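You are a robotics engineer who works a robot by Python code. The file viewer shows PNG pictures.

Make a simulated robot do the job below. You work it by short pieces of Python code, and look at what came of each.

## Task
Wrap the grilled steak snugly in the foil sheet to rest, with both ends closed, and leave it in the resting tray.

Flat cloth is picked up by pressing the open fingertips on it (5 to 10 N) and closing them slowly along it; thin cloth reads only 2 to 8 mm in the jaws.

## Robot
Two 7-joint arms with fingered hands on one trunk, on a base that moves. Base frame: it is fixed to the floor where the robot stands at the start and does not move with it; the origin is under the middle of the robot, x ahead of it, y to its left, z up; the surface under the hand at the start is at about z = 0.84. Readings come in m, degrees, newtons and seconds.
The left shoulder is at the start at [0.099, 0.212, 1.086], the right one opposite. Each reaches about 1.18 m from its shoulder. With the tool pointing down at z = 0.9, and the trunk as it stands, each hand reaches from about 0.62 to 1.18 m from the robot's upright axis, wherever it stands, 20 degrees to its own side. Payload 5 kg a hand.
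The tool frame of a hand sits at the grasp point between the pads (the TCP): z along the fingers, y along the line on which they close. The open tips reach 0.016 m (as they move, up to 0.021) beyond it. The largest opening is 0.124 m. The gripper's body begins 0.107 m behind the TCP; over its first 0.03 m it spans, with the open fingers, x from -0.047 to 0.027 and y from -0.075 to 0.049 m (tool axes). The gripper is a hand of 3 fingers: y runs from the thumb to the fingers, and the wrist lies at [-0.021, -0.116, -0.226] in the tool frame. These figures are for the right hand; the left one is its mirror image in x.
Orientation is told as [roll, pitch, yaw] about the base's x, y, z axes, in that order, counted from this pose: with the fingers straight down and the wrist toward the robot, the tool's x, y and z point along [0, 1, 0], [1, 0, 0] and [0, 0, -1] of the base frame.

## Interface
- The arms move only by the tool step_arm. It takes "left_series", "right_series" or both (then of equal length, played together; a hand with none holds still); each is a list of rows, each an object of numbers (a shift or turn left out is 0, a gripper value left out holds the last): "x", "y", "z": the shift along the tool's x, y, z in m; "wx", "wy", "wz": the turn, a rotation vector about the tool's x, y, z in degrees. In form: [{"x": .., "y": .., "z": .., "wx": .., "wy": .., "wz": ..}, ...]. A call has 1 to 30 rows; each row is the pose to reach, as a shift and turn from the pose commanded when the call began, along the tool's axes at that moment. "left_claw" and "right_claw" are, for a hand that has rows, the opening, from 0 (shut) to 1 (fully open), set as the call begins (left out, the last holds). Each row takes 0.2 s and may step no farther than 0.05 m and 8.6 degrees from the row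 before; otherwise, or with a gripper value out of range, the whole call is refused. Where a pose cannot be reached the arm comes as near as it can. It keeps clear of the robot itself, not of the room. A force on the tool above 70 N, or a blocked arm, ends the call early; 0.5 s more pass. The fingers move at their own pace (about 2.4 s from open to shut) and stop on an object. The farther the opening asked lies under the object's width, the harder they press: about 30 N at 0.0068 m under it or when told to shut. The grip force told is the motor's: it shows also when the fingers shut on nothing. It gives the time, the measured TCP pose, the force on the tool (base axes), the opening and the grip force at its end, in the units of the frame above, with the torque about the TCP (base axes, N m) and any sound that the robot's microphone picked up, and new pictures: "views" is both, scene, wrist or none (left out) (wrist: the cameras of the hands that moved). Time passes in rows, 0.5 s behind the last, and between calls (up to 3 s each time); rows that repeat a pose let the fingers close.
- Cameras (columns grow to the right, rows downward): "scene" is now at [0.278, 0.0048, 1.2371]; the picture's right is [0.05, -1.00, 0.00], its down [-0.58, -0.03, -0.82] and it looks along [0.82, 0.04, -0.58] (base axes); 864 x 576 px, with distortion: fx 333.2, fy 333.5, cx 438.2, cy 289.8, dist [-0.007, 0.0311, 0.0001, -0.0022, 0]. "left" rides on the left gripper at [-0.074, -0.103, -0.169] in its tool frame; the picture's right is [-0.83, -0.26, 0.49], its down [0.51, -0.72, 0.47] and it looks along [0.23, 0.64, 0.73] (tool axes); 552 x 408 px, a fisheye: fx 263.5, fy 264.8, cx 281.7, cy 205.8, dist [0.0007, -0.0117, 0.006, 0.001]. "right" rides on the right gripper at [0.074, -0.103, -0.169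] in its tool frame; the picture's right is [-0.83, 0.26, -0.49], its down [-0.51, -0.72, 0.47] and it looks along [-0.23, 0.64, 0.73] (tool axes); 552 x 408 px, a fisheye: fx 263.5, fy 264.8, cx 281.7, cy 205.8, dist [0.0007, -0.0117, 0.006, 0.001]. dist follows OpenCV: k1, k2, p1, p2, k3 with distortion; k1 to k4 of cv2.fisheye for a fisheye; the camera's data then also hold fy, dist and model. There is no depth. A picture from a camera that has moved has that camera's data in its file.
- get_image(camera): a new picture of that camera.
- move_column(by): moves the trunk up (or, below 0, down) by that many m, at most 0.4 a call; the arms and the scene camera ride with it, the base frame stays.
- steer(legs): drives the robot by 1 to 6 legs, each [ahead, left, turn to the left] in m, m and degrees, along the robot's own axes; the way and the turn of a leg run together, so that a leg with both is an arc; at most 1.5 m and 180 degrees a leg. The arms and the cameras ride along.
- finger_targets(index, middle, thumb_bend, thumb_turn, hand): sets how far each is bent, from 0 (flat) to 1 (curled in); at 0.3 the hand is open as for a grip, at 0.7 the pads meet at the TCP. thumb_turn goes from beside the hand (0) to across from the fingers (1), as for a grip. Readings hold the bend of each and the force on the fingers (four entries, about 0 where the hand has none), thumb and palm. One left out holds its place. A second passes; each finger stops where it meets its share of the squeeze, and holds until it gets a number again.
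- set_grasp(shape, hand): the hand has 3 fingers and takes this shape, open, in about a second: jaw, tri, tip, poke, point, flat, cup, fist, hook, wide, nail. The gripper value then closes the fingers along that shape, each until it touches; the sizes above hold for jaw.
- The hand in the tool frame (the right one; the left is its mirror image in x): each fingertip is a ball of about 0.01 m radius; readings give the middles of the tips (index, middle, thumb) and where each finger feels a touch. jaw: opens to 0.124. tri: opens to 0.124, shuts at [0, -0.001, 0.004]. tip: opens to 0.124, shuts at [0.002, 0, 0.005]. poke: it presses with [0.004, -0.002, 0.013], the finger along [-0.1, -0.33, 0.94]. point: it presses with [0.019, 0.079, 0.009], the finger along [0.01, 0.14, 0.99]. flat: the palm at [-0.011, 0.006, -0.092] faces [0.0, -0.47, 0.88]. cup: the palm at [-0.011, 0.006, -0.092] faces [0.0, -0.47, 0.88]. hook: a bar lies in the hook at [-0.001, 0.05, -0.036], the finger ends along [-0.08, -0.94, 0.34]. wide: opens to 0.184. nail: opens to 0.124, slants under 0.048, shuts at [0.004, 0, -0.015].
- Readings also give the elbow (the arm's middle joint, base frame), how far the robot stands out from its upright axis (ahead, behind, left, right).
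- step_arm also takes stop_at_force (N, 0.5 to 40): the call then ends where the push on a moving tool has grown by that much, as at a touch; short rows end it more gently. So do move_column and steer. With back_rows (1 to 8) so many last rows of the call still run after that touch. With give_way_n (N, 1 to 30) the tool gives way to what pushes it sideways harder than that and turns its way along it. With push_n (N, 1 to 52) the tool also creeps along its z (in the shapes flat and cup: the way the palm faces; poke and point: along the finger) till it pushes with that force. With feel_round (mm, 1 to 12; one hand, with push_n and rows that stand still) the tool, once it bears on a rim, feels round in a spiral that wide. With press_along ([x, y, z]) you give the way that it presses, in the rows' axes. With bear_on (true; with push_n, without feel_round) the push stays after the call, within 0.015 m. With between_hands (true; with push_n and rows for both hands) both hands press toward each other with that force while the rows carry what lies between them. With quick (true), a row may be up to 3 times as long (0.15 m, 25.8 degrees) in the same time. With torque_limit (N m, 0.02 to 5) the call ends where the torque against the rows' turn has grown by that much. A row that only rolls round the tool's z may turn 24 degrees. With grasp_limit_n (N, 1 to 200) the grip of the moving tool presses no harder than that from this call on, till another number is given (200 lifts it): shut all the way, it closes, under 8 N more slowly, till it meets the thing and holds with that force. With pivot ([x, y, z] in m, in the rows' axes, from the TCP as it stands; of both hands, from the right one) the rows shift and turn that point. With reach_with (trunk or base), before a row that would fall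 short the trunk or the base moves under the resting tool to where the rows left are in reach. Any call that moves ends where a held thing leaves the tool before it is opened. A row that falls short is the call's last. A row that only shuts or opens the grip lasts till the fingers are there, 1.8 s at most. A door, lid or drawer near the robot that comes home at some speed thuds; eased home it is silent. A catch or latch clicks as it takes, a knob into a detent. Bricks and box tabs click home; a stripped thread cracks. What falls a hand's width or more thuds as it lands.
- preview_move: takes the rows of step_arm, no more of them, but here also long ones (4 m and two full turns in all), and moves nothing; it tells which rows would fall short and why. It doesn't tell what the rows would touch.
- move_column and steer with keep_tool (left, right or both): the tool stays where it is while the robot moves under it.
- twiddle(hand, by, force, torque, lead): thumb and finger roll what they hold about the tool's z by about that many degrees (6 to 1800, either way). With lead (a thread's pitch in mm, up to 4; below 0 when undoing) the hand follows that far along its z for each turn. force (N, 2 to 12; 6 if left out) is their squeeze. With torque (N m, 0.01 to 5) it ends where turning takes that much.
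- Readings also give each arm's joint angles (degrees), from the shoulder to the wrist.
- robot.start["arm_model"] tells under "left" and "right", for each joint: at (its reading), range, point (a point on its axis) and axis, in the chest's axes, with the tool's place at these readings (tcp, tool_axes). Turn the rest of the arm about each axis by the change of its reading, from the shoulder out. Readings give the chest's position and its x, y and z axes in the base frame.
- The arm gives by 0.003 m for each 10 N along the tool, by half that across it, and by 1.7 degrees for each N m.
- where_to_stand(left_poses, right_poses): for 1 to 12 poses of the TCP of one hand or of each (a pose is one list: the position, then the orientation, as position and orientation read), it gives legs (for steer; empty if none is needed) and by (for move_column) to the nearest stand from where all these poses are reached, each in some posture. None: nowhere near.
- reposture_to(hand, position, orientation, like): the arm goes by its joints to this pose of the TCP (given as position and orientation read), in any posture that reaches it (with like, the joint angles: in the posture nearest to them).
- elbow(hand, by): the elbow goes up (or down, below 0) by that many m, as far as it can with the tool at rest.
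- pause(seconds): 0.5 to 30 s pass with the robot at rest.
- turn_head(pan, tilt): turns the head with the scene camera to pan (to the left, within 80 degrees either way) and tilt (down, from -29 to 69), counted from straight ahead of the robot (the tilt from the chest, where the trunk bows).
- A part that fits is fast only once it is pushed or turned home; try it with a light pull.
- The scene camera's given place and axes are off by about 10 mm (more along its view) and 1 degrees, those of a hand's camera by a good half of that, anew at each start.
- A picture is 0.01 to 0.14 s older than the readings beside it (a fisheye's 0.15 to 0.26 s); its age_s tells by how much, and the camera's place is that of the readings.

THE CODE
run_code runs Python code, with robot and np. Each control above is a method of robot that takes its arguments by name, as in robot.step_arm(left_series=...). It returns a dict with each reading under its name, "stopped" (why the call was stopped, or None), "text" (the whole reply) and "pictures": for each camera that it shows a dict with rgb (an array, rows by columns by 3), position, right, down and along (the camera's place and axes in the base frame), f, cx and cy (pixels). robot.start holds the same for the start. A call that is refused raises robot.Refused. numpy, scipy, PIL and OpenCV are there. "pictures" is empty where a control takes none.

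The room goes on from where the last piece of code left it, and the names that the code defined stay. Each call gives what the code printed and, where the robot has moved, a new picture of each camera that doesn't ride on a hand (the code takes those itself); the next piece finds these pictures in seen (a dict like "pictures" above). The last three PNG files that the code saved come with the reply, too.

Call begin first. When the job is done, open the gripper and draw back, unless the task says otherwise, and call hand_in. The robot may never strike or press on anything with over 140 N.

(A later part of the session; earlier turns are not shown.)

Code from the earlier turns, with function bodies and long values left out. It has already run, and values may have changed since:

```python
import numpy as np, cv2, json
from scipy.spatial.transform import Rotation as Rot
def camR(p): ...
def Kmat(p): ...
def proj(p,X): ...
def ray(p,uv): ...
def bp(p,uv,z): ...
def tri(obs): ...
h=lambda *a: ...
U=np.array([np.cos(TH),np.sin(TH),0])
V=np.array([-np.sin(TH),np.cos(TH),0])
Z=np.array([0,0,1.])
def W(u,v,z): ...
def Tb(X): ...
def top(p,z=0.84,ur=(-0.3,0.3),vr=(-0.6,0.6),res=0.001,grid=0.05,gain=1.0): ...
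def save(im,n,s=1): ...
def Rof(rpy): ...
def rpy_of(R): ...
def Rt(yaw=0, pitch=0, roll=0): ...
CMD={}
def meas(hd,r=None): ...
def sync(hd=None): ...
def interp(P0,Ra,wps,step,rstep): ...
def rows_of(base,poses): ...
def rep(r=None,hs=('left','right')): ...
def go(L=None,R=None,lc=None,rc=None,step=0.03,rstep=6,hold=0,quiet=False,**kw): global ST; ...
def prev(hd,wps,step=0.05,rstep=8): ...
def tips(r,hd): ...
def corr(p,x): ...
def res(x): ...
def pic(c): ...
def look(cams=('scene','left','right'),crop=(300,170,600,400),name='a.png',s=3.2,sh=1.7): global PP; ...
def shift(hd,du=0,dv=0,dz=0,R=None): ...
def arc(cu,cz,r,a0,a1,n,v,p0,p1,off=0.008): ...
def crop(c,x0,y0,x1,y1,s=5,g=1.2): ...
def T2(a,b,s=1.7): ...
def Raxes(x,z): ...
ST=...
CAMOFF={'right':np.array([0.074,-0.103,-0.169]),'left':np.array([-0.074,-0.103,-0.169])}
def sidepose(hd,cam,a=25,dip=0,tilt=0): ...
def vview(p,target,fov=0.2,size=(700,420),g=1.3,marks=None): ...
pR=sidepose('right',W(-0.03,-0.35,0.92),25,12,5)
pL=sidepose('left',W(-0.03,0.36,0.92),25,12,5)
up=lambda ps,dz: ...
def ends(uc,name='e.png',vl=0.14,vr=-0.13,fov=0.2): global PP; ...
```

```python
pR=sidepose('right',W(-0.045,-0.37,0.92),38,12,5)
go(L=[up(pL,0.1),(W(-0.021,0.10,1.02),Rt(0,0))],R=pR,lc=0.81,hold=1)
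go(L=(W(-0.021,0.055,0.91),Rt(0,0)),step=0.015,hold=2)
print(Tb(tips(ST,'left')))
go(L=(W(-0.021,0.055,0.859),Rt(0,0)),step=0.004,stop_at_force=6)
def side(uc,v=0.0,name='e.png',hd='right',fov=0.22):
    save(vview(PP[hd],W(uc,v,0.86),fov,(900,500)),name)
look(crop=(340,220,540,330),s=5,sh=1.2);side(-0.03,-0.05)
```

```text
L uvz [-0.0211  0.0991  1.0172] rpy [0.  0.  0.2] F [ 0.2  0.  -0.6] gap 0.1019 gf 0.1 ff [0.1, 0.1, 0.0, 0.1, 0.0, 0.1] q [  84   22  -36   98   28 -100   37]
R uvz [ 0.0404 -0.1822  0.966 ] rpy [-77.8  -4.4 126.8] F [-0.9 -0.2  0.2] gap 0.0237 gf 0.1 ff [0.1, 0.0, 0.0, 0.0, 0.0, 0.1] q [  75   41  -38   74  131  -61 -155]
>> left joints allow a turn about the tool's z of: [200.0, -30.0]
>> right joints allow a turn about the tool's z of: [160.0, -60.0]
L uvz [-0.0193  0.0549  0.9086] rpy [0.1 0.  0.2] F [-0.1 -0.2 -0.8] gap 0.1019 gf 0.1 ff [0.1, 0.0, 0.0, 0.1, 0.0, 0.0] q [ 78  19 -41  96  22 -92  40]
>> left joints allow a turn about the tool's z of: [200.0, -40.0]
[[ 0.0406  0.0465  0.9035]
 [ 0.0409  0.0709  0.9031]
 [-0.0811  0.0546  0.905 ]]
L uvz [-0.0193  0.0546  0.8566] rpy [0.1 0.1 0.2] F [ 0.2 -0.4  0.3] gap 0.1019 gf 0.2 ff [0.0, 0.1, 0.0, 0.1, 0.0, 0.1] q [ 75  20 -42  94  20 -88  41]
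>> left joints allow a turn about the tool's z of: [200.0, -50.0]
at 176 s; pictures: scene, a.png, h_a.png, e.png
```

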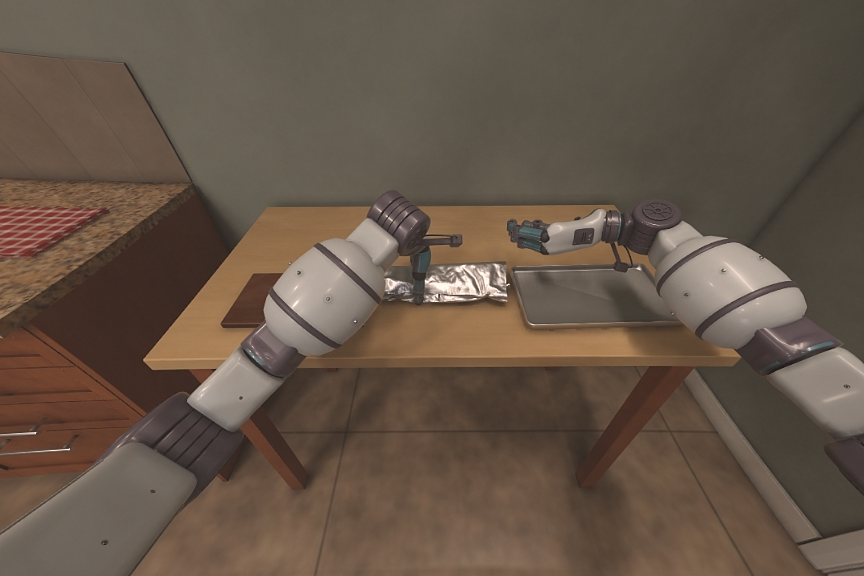

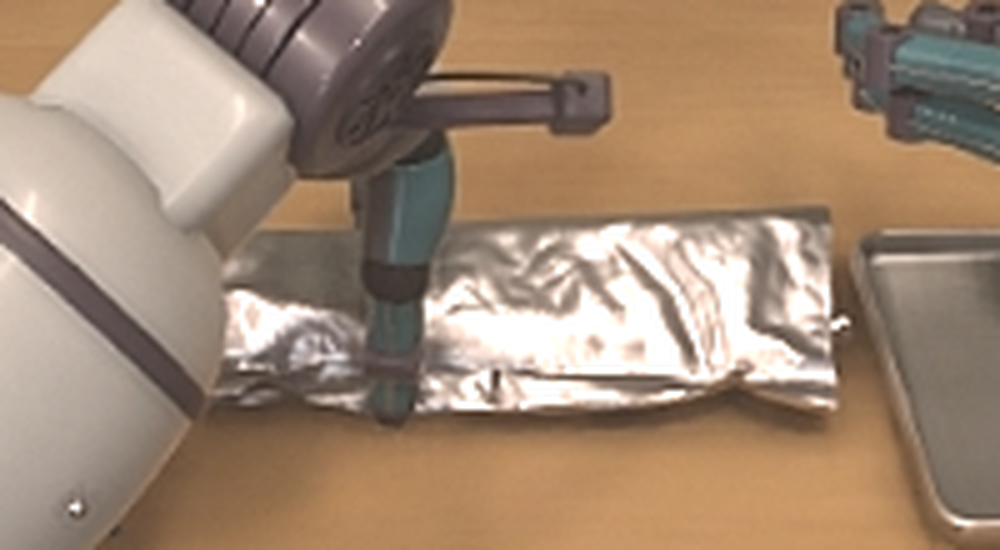

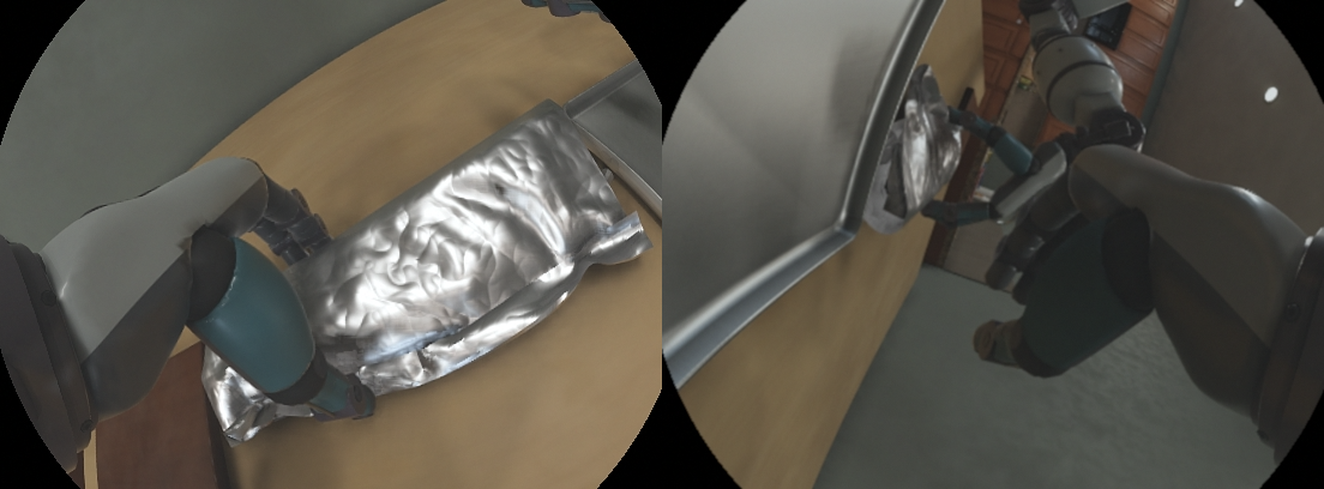

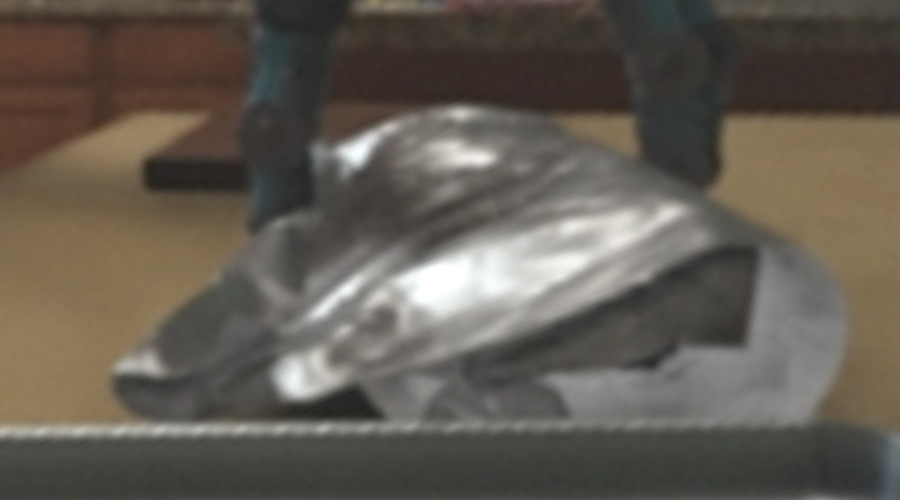

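```python
go(L=(W(-0.023,0.055,0.860),Rt(0,0)),lc=0.45,hold=10,grasp_limit_n=6)
print(Tb(tips(ST,'left')))
for v,uc,op in ((0.0,-0.021,0.80),(-0.05,-0.018,0.78)):
    go(L=[],lc=op,hold=3,quiet=True)
    go(L=[shift('left',dz=0.045),(W(uc,v,0.905),Rt())],step=0.012,hold=1,quiet=True)
    go(L=(W(uc,v,0.8605),Rt()),step=0.004,stop_at_force=6)
    go(L=shift('left',-0.003),lc=0.4,hold=12,grasp_limit_n=6)
    print(Tb(tips(ST,'left')))
look(crop=(340,220,540,330),s=5,sh=1.2);side(-0.03,-0.05)
```

```text
L uvz [-0.0217  0.0537  0.8568] rpy [0.2 0.2 0.1] F [-0.1 -0.5 -0.1] gap 0.0845 gf 5.9 ff [0.7, 0.2, 0.1, 0.0, 0.2, 0.0] q [ 75  20 -42  94  21 -88  41]
>> left joints allow a turn about the tool's z of: [200.0, -50.0]
[[ 0.0294  0.044   0.8518]
 [ 0.0288  0.0701  0.8511]
 [-0.0755  0.0537  0.8528]]
L uvz [-0.0204 -0.0008  0.8584] rpy [0.3 0.2 0.2] F [-0.4  0.4 -0.7] gap 0.0998 gf 0.1 ff [0.0, 0.1, 0.1, 0.0, 0.0, 0.0] q [ 76  15 -44  92  18 -89  43]
>> left joints allow a turn about the tool's z of: [170.0, -50.0]
L uvz [-0.0226 -0.0006  0.8581] rpy [0.2 0.2 0.2] F [-0.9 -0.3  0.2] gap 0.0726 gf 5.4 ff [0.8, 0.6, 0.0, 0.0, 0.2, 0.0] q [ 76  15 -44  92  18 -89  43]
>> left joints allow a turn about the tool's z of: [200.0, -50.0]
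[[ 0.0206 -0.0091  0.8531]
 [ 0.0209  0.0159  0.852 ]
 [-0.0716 -0.0005  0.8546]]
L uvz [-0.0154 -0.0504  0.858 ] rpy [0.3 0.2 0.2] F [-0.3  0.6  0.6] gap 0.0989 gf 0.0 ff [0.0, 0.0, 0.1, 0.0, 0.1, 0.0] q [ 78  10 -47  88  16 -89  45]
>> left joints allow a turn about the tool's z of: [150.0, -50.0]
L uvz [-0.0195 -0.0506  0.8574] rpy [0.3 0.2 0.2] F [ 0.8 -0.   0.1] gap 0.0519 gf 5.6 ff [0.4, 0.1, 0.1, 0.1, 0.4, 0.1] q [ 78  10 -47  89  16 -90  45]
>> left joints allow a turn about the tool's z of: [150.0, -50.0]
[[ 0.0152 -0.06    0.8521]
 [ 0.0163 -0.0347  0.8528]
 [-0.0574 -0.0504  0.8539]]
at 198 s; pictures: scene, a.png, h_a.png, e.png
```

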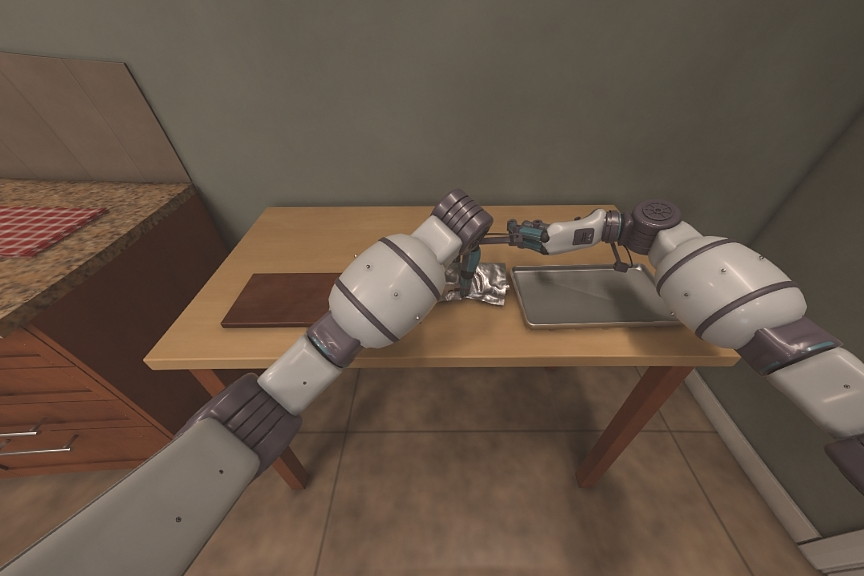

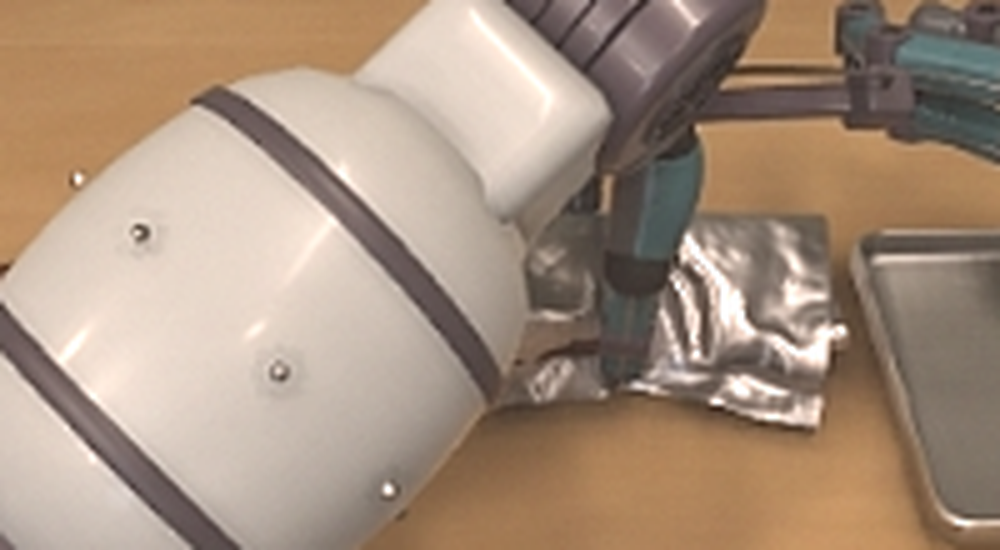

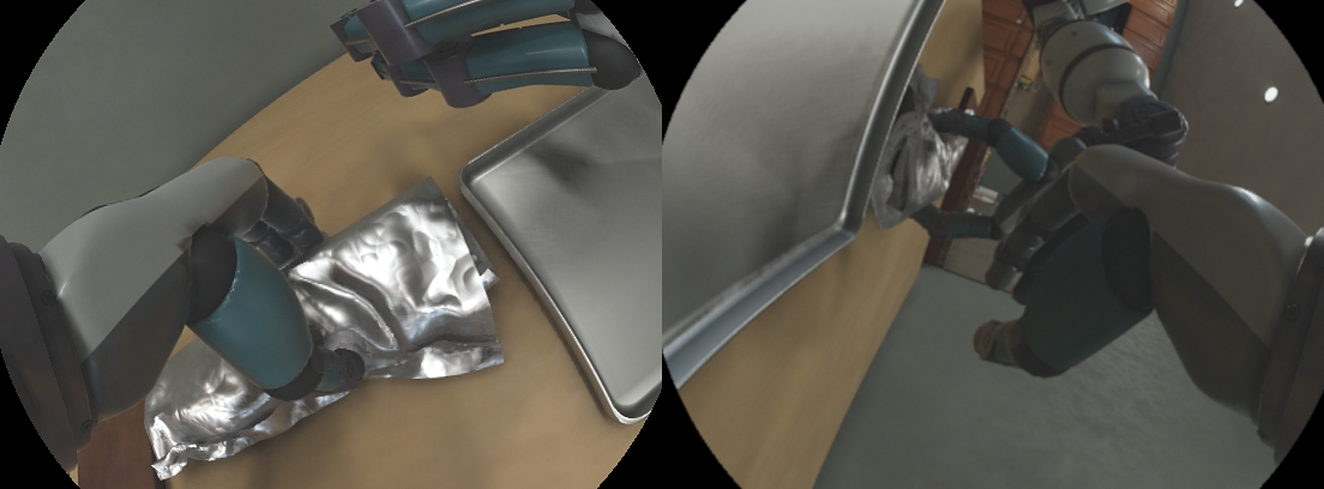

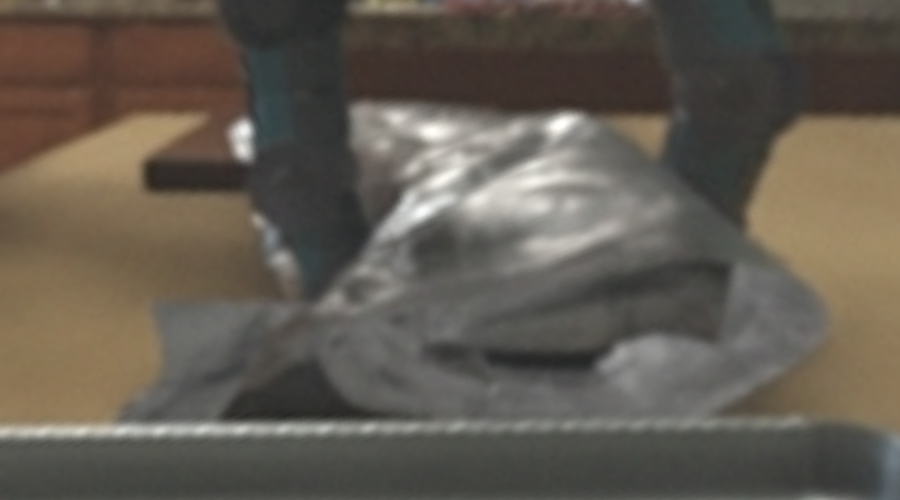

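```python
go(L=[],lc=0.85,hold=4,quiet=True,grasp_limit_n=14)
go(R=sidepose('right',W(-0.02,-0.45,0.95),30,12,5),quiet=True)
go(L=[shift('left',dz=0.05),(W(-0.025,0.022,0.91),Rt())],step=0.012,hold=1,quiet=True)
look(crop=(340,220,540,330),s=5,sh=1.2)
go(L=(W(-0.025,0.022,0.8615),Rt()),step=0.004,stop_at_force=6)
go(L=[],lc=0.3,hold=10,grasp_limit_n=14)
go(L=shift('left',dz=0.02),step=0.004,hold=2)
ST=robot.pause(seconds=1);rep(hs=['left'])
PP={c:pic(c) for c in ('scene','left','right')};save(PP['left']['rgb'],'b.png',1.7)
```

```text
L uvz [-0.0237  0.0217  0.8588] rpy [0.3 0.2 0.2] F [0.4 0.5 0. ] gap 0.1038 gf 0.0 ff [0.1, 0.0, 0.1, 0.0, 0.0, 0.1] q [ 75  17 -44  94  19 -89  43]
>> left joints allow a turn about the tool's z of: [200.0, -50.0]
L uvz [-0.0236  0.0218  0.8589] rpy [0.3 0.2 0.2] F [0.7 0.5 1.1] gap 0.0748 gf 14.3 ff [1.3, 0.6, 0.1, 0.0, 1.0, 0.0] q [ 75  17 -44  94  19 -89  43]
>> left joints allow a turn about the tool's z of: [200.0, -50.0]
L uvz [-0.0243  0.0218  0.8785] rpy [0.3 0.1 0.2] F [-0.2 -1.1 -3.7] gap 0.0747 gf 14.1 ff [1.3, 0.7, 0.0, 0.0, 1.0, 0.1] q [ 76  17 -43  94  19 -91  42]
>> left joints allow a turn about the tool's z of: [200.0, -40.0]
L uvz [-0.0243  0.0218  0.8784] rpy [0.3 0.2 0.2] F [-0.6 -0.3 -2.7] gap 0.0747 gf 13.9 ff [1.3, 0.6, 0.1, 0.0, 1.0, 0.0] q [ 76  17 -43  94  19 -91  42]
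at 216 s; pictures: scene, a.png, h_a.png, b.png
```

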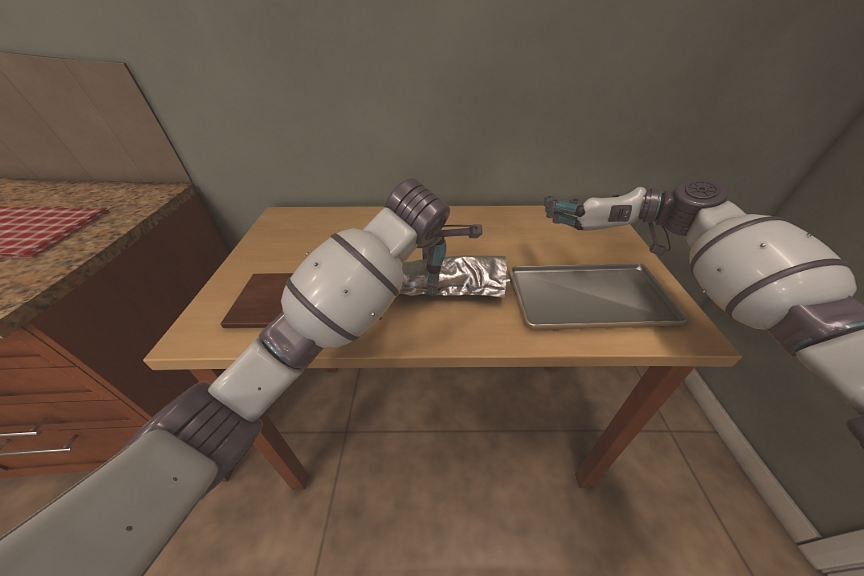

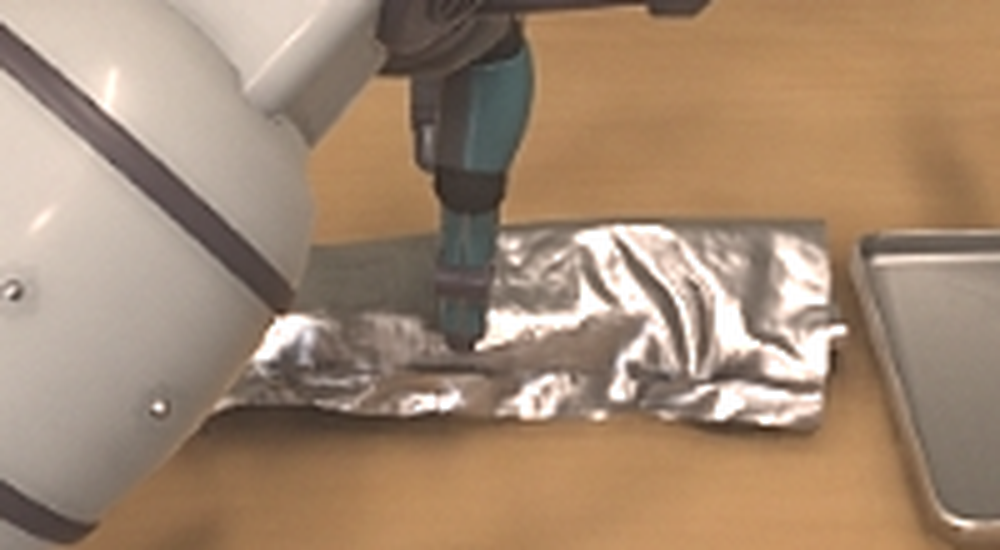

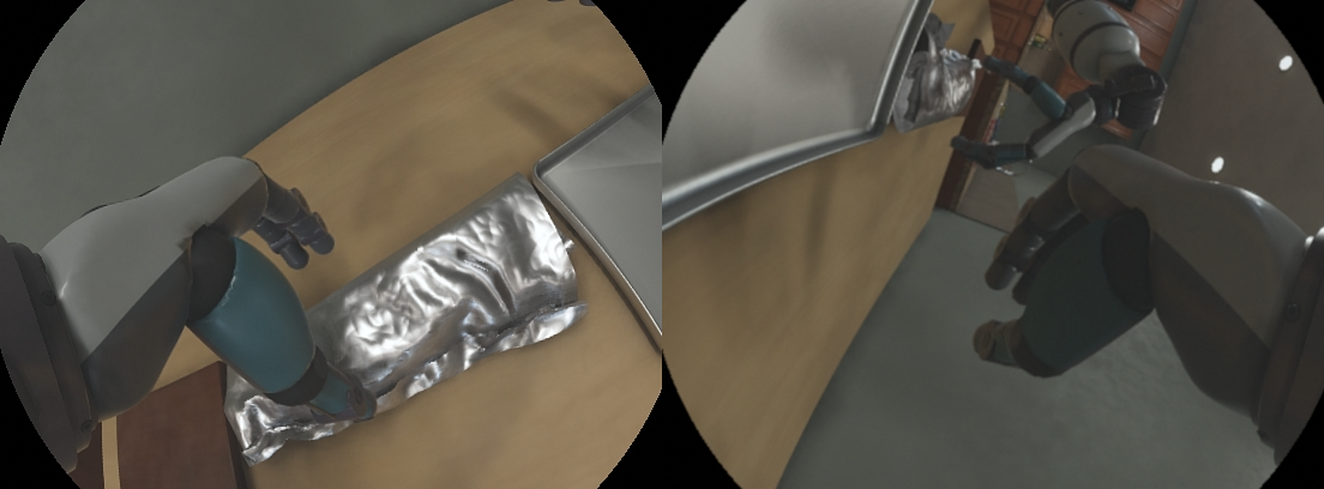

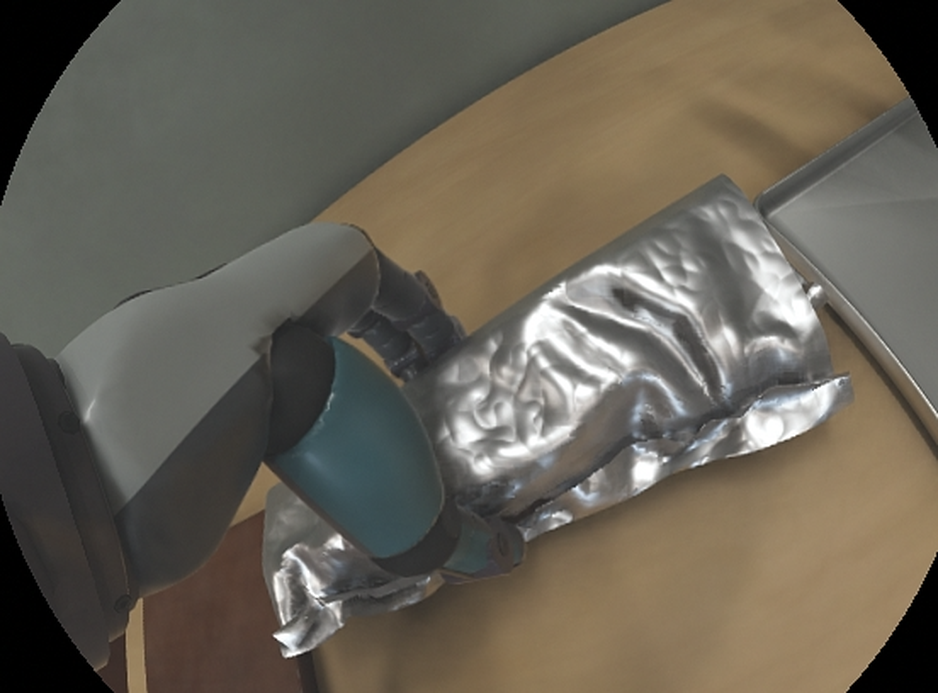

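```python
go(L=(W(0.135,0.020,0.882),Rt()),step=0.012,hold=1)
go(L=(W(0.135,0.020,0.8615),Rt()),step=0.003,stop_at_force=5,hold=1)
go(L=[],lc=0.85,hold=4,quiet=True)
go(L=[shift('left',dz=0.06),(W(0.05,0.17,1.0),Rt())],step=0.015,quiet=True)
go(R=[up(CMD['right'],0.1),(W(0.05,-0.2,1.05),Rt())],quiet=True)
go(L=(W(-0.03,0.17,1.0),Rt(0,10)),R=(W(-0.03,-0.16,1.0),Rt(0,10)),lc=0.2,rc=0.2,quiet=True)
ST=robot.steer(legs=[[0.14,0,0]]);sync();rep()
print(Tb(np.array([*ST['robot x, y, heading'][:2],0])),ST['robot x, y, heading'])
go(L=(W(0.11,0.16,0.98),Rt(0,10)),R=(W(0.11,-0.15,0.98),Rt(0,10)),hold=2)
look(crop=(340,220,540,330),s=5)
k=dict(ur=(0.03,0.24),vr=(-0.2,0.2),res=0.0007,grid=0.05,gain=1.1)
save(np.vstack([np.hstack([top(PP[c],z=z,**k) for c in PP]) for z in (0.845,0.875)]),'t.png')
```

```text
L uvz [0.1368 0.0197 0.8784] rpy [0.1 0.4 0.2] F [ 0.7 -0.3 -3.2] gap 0.0747 gf 13.5 ff [1.3, 0.7, 0.0, 0.0, 1.0, 0.0] q [ 89   7 -42  60  21 -75  32]
>> left joints allow a turn about the tool's z of: [70.0, -70.0]
L uvz [0.1366 0.0196 0.8592] rpy [0.1 0.1 0.2] F [-0.7 -0.4 -2.3] gap 0.0747 gf 14.0 ff [1.3, 0.6, 0.0, 0.0, 1.0, 0.0] q [ 89   7 -43  59  21 -73  33]
>> left joints allow a turn about the tool's z of: [70.0, -70.0]
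L uvz [0.1083 0.1707 0.9985] rpy [ 0.  10.   0.3] F [-0.6  0.1  0.6] gap 0.0265 gf 0.1 ff [0.0, 0.1, 0.1, 0.0, 0.0, 0.1] q [  85   26  -34   94   37 -104   33]
R uvz [ 0.1076 -0.1596  0.9988] rpy [-0.7 10.2 -0.3] F [ 0.  -0.2 -0.4] gap 0.0237 gf 0.0 ff [0.1, 0.1, 0.0, 0.0, 0.1, 0.0] q [102  39 -63  94  57 -89  47]
[-0.7212 -0.0003  0.    ] [0.1793, -0.1385, 16.9]
L uvz [0.1117 0.1596 0.9799] rpy [ 0.1 10.2 -0.3] F [ 0.3 -1.4 -0.5] gap 0.0266 gf 0.1 ff [0.0, 0.0, 0.0, 0.0, 0.1, 0.0] q [  84   25  -34   93   36 -103   33]
R uvz [ 0.1101 -0.1511  0.9788] rpy [-0.1 10.2 -0.2] F [ 0.1  0.4 -0.3] gap 0.0237 gf 0.0 ff [0.0, 0.1, 0.0, 0.0, 0.0, 0.0] q [101  38 -64  93  56 -88  48]
>> left joints allow a turn about the tool's z of: [130.0, -140.0]
>> right joints allow a turn about the tool's z of: [140.0, -140.0]
at 236 s; pictures: scene, a.png, h_a.png, t.png
```

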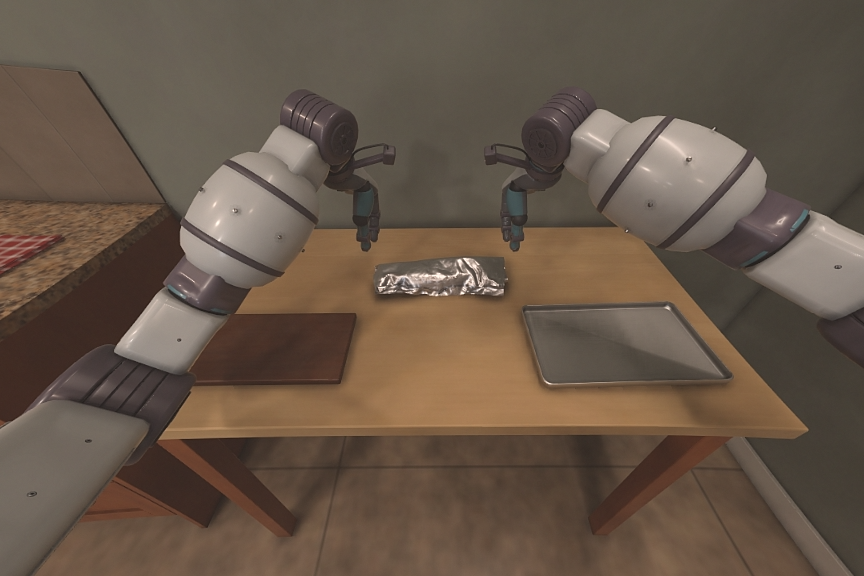

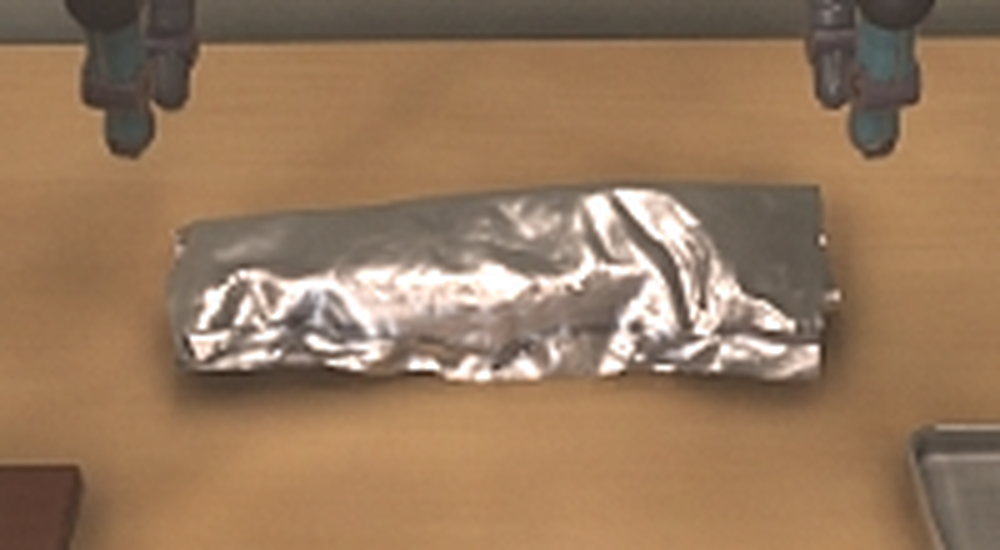

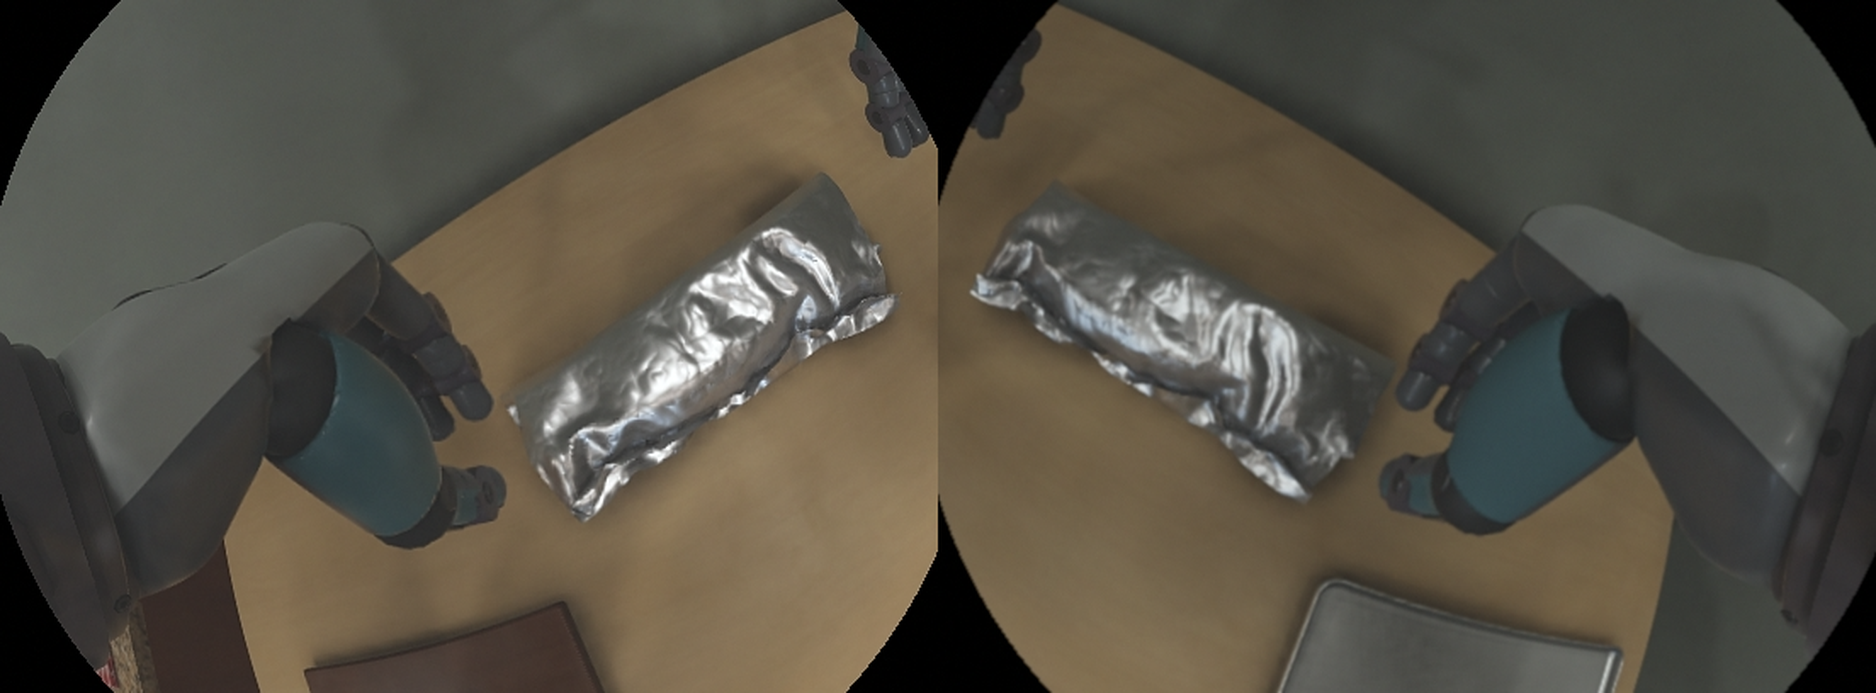

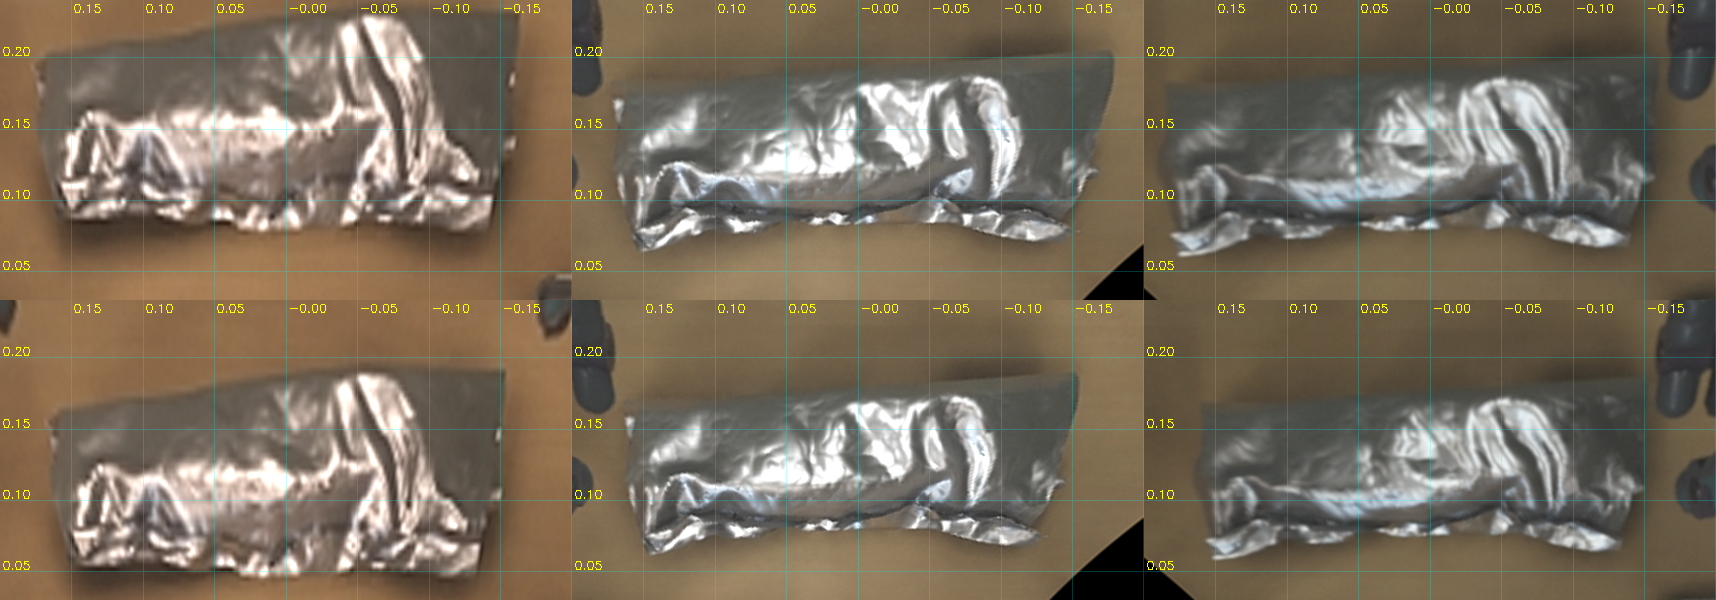

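```python
def Rh(hd,pitch=0,yaw=0):
    s=1 if hd=='right' else -1
    return Rt(s*90+yaw,pitch)
def fpose(hd,u,v,z,pitch=3,yaw=3,loc=(0,0.060,0.0045)):
    # pose that puts the middle of the two finger tips at (u,v,z)
    Rr=Rh(hd,pitch,yaw);s=1 if hd=='right' else -1
    l=np.array([-0.004*s+loc[0],loc[1],loc[2]])
    return (W(u,v,z)-Rr@l,Rr)
prev('left',fpose('left',0.125,0.125,0.85));prev('right',fpose('right',0.137,-0.114,0.85))
go(L=fpose('left',0.125,0.125,0.96),R=fpose('right',0.137,-0.114,0.96),lc=0.8,rc=0.8,hold=2)
go(L=fpose('left',0.125,0.125,0.905),R=fpose('right',0.137,-0.114,0.905),step=0.012,hold=1)
go(L=fpose('left',0.125,0.125,0.852),R=fpose('right',0.137,-0.114,0.852),step=0.004,stop_at_force=5)
print(Tb(tips(ST,'left')),Tb(tips(ST,'right')))
look(crop=(340,220,540,330),s=5)
```

```text
every row is in reach
left fingertips at the last pose, as now bent (base frame): [[0.93, 0.256, 0.851], [0.953, 0.264, 0.851], [0.923, 0.301, 0.856]]
every row is in reach
right fingertips at the last pose, as now bent (base frame): [[1.036, -0.041, 0.852], [1.059, -0.032, 0.852], [1.059, -0.08, 0.855]]
L uvz [0.1181 0.1834 0.9684] rpy [  0.   3. -87.] F [-0.3  1.1  0.6] gap 0.0976 gf 0.1 ff [0.0, 0.1, 0.0, 0.0, 0.0, 0.0] q [  88   26  -32   72   78 -100  -56]
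R uvz [ 0.1366 -0.1735  0.9681] rpy [ 0.   2.7 93. ] F [0.3 0.7 0.6] gap 0.0986 gf 0.0 ff [0.1, 0.0, 0.0, 0.0, 0.0, 0.1] q [100  32 -56  66  97 -89 -64]
>> left joints allow a turn about the tool's z of: [110.0, -130.0]
>> right joints allow a turn about the tool's z of: [230.0, -100.0]
L uvz [0.118  0.1824 0.9139] rpy [  0.1   3.1 -86.9] F [0.2 0.4 0.5] gap 0.0976 gf 0.1 ff [0.0, 0.0, 0.0, 0.0, 0.1, 0.0] q [ 85  26 -33  72  76 -96 -59]
R uvz [ 0.1372 -0.1743  0.9138] rpy [ 0.   2.7 93. ] F [-0.2  1.1 -0.3] gap 0.0986 gf 0.0 ff [0.0, 0.1, 0.0, 0.0, 0.0, 0.0] q [ 97  32 -57  64  96 -86 -66]
>> left joints allow a turn about the tool's z of: [110.0, -220.0]
>> right joints allow a turn about the tool's z of: [230.0, -100.0]
L uvz [0.118  0.183  0.8652] rpy [ -0.1   2.4 -86.7] F [0.9 1.4 0.8] gap 0.0976 gf 0.0 ff [0.1, 0.5, 0.0, 0.1, 0.0, 0.1] q [ 82  26 -33  70  75 -93 -62]
R uvz [ 0.137  -0.1728  0.8621] rpy [-0.1  2.6 93. ] F [ 0.4  0.1 -0.4] gap 0.0972 gf 0.1 ff [0.0, 0.0, 0.0, 0.0, 0.0, 0.0] q [ 94  31 -58  63  95 -83 -69]
STOPPED stopped in row 14 (left hand): the force on the tool changed by as much as was asked; the commanded pose now lies on the row's line, as far along as the tool got
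>> left joints allow a turn about the tool's z of: [110.0, -200.0]
>> right joints allow a turn about the tool's z of: [230.0, -100.0]
>> stopped in row 14 (left hand): the force on the tool changed by as much as was asked; the commanded pose now lies on the row's line, as far along as the tool got
[[0.1121 0.1237 0.8584]
 [0.1373 0.1254 0.8577]
 [0.1155 0.2441 0.865 ]] [[ 0.1255 -0.1149  0.8544]
 [ 0.1495 -0.1131  0.8536]
 [ 0.1403 -0.2336  0.8619]]
at 245 s; pictures: scene, a.png, h_a.png
```

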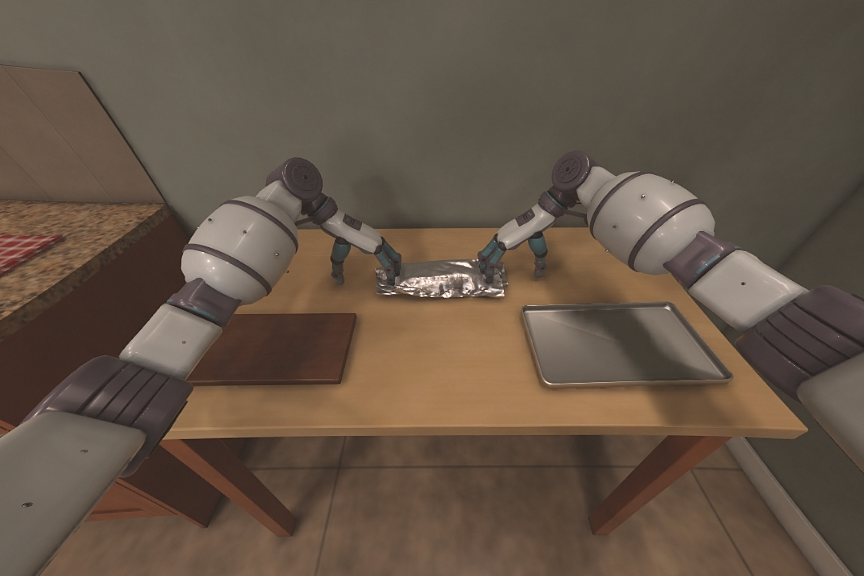

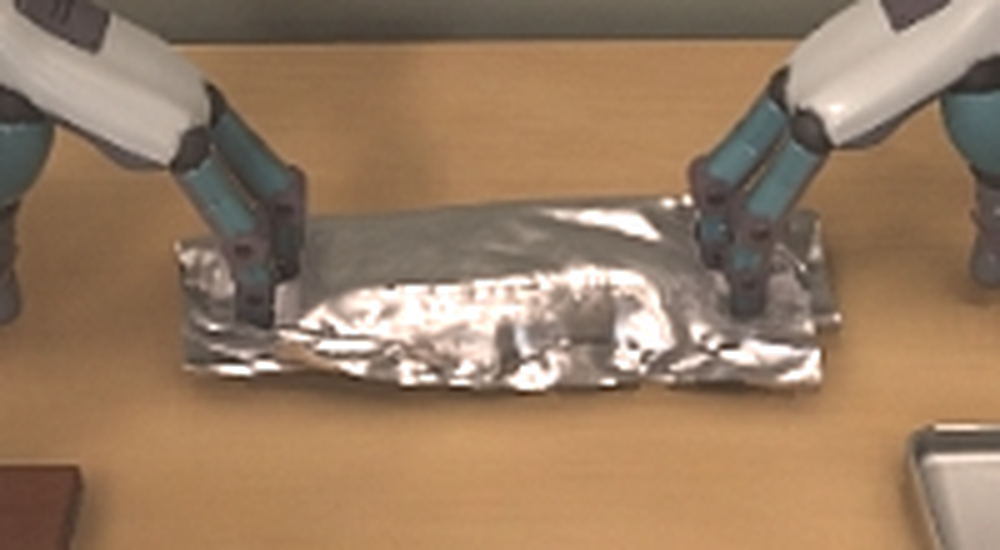

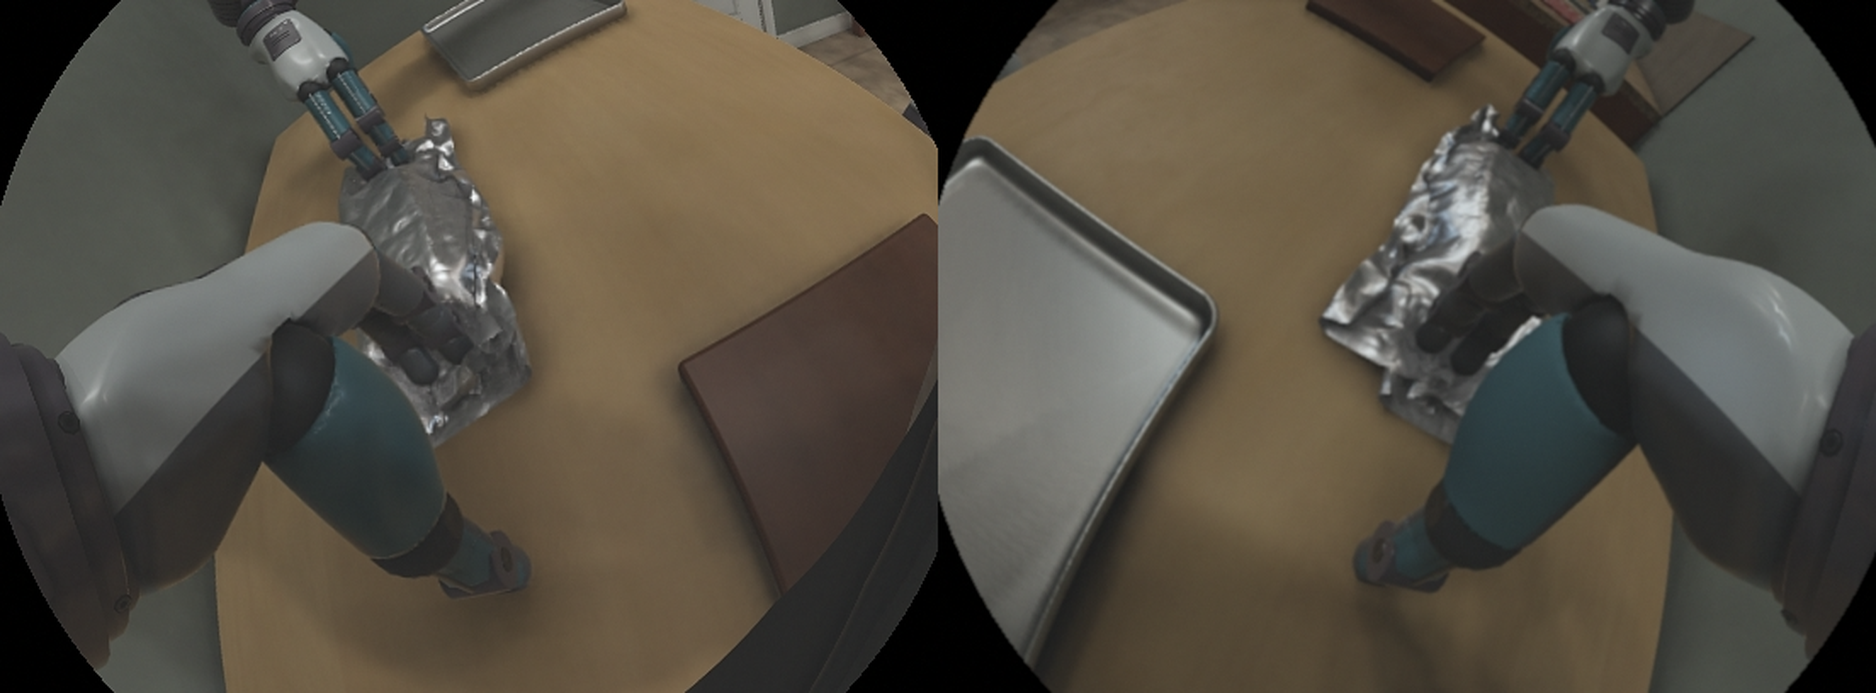

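```python
def fz(hd): 
    t=Tb(tips(ST,hd));return np.round(t[:2].mean(0),4)
def press(l,r,f=5,zl=0.895,z0=0.864,n=7):
    cl=Tb(CMD['left'][0]);
    def way(hd,t):
        if t is None: return None
        a=fpose(hd,t[0],t[1],zl);P=CMD[hd][0].copy();P[2]=max(P[2],a[0][2])
        return [(P,CMD[hd][1]),a]
    go(L=way('left',l),R=way('right',r),step=0.012,quiet=True)
    go(L=l and fpose('left',*l,z0),R=r and fpose('right',*r,z0),step=0.005,quiet=True)
    go(L=[] if l else None,R=[] if r else None,hold=n,push_n=f,quiet=True)
    print('L',fz('left'),ST['left_wrist_force'][2],'R',fz('right'),ST['right_wrist_force'][2],ST['stopped'])
go(L=[],R=[],hold=7,push_n=5);print(fz('left'),fz('right'))
press((0.160,0.127),(0.175,-0.112))
press((0.090,0.125),(0.100,-0.114))
press((0.125,0.146),(0.137,-0.136))
press((0.165,0.148),(0.180,-0.136))
press((0.085,0.146),(0.097,-0.136))
go(L=shift('left',dz=0.06),R=shift('right',dz=0.06),step=0.012,quiet=True)
look(crop=(340,220,540,330),s=5)
```

```text
L uvz [0.1182 0.1843 0.86  ] rpy [  0.1   2.7 -87.3] F [-0.3  1.8  3.7] gap 0.0983 gf 0.1 ff [0.0, 0.3, 0.1, 0.0, 0.0, 0.1] q [ 82  26 -33  70  75 -93 -62]
R uvz [ 0.1366 -0.1724  0.8589] rpy [-0.4  2.1 92.9] F [0.4 0.6 4.4] gap 0.0974 gf 0.0 ff [0.0, 0.0, 0.0, 0.0, 0.0, 0.0] q [ 94  31 -58  63  95 -83 -70]
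>> left joints allow a turn about the tool's z of: [110.0, -200.0]
>> right joints allow a turn about the tool's z of: [230.0, -100.0]
[0.1251 0.1259 0.8519] [ 0.137  -0.1134  0.8518]
L [0.1595 0.1276 0.8517] 2.4 R [ 0.1749 -0.1138  0.8525] 4.2 None
L [0.0891 0.1265 0.851 ] 4.4 R [ 0.0984 -0.1162  0.8531] 3.0 None
L [0.1251 0.1483 0.8509] 4.0 R [ 0.1357 -0.1365  0.8528] 3.5 None
L [0.165  0.1484 0.8509] 4.8 R [ 0.1799 -0.1394  0.851 ] 2.4 None
L [0.0828 0.1494 0.8505] 4.4 R [ 0.0953 -0.1358  0.8511] 2.4 None
at 284 s; pictures: scene, a.png, h_a.png
```

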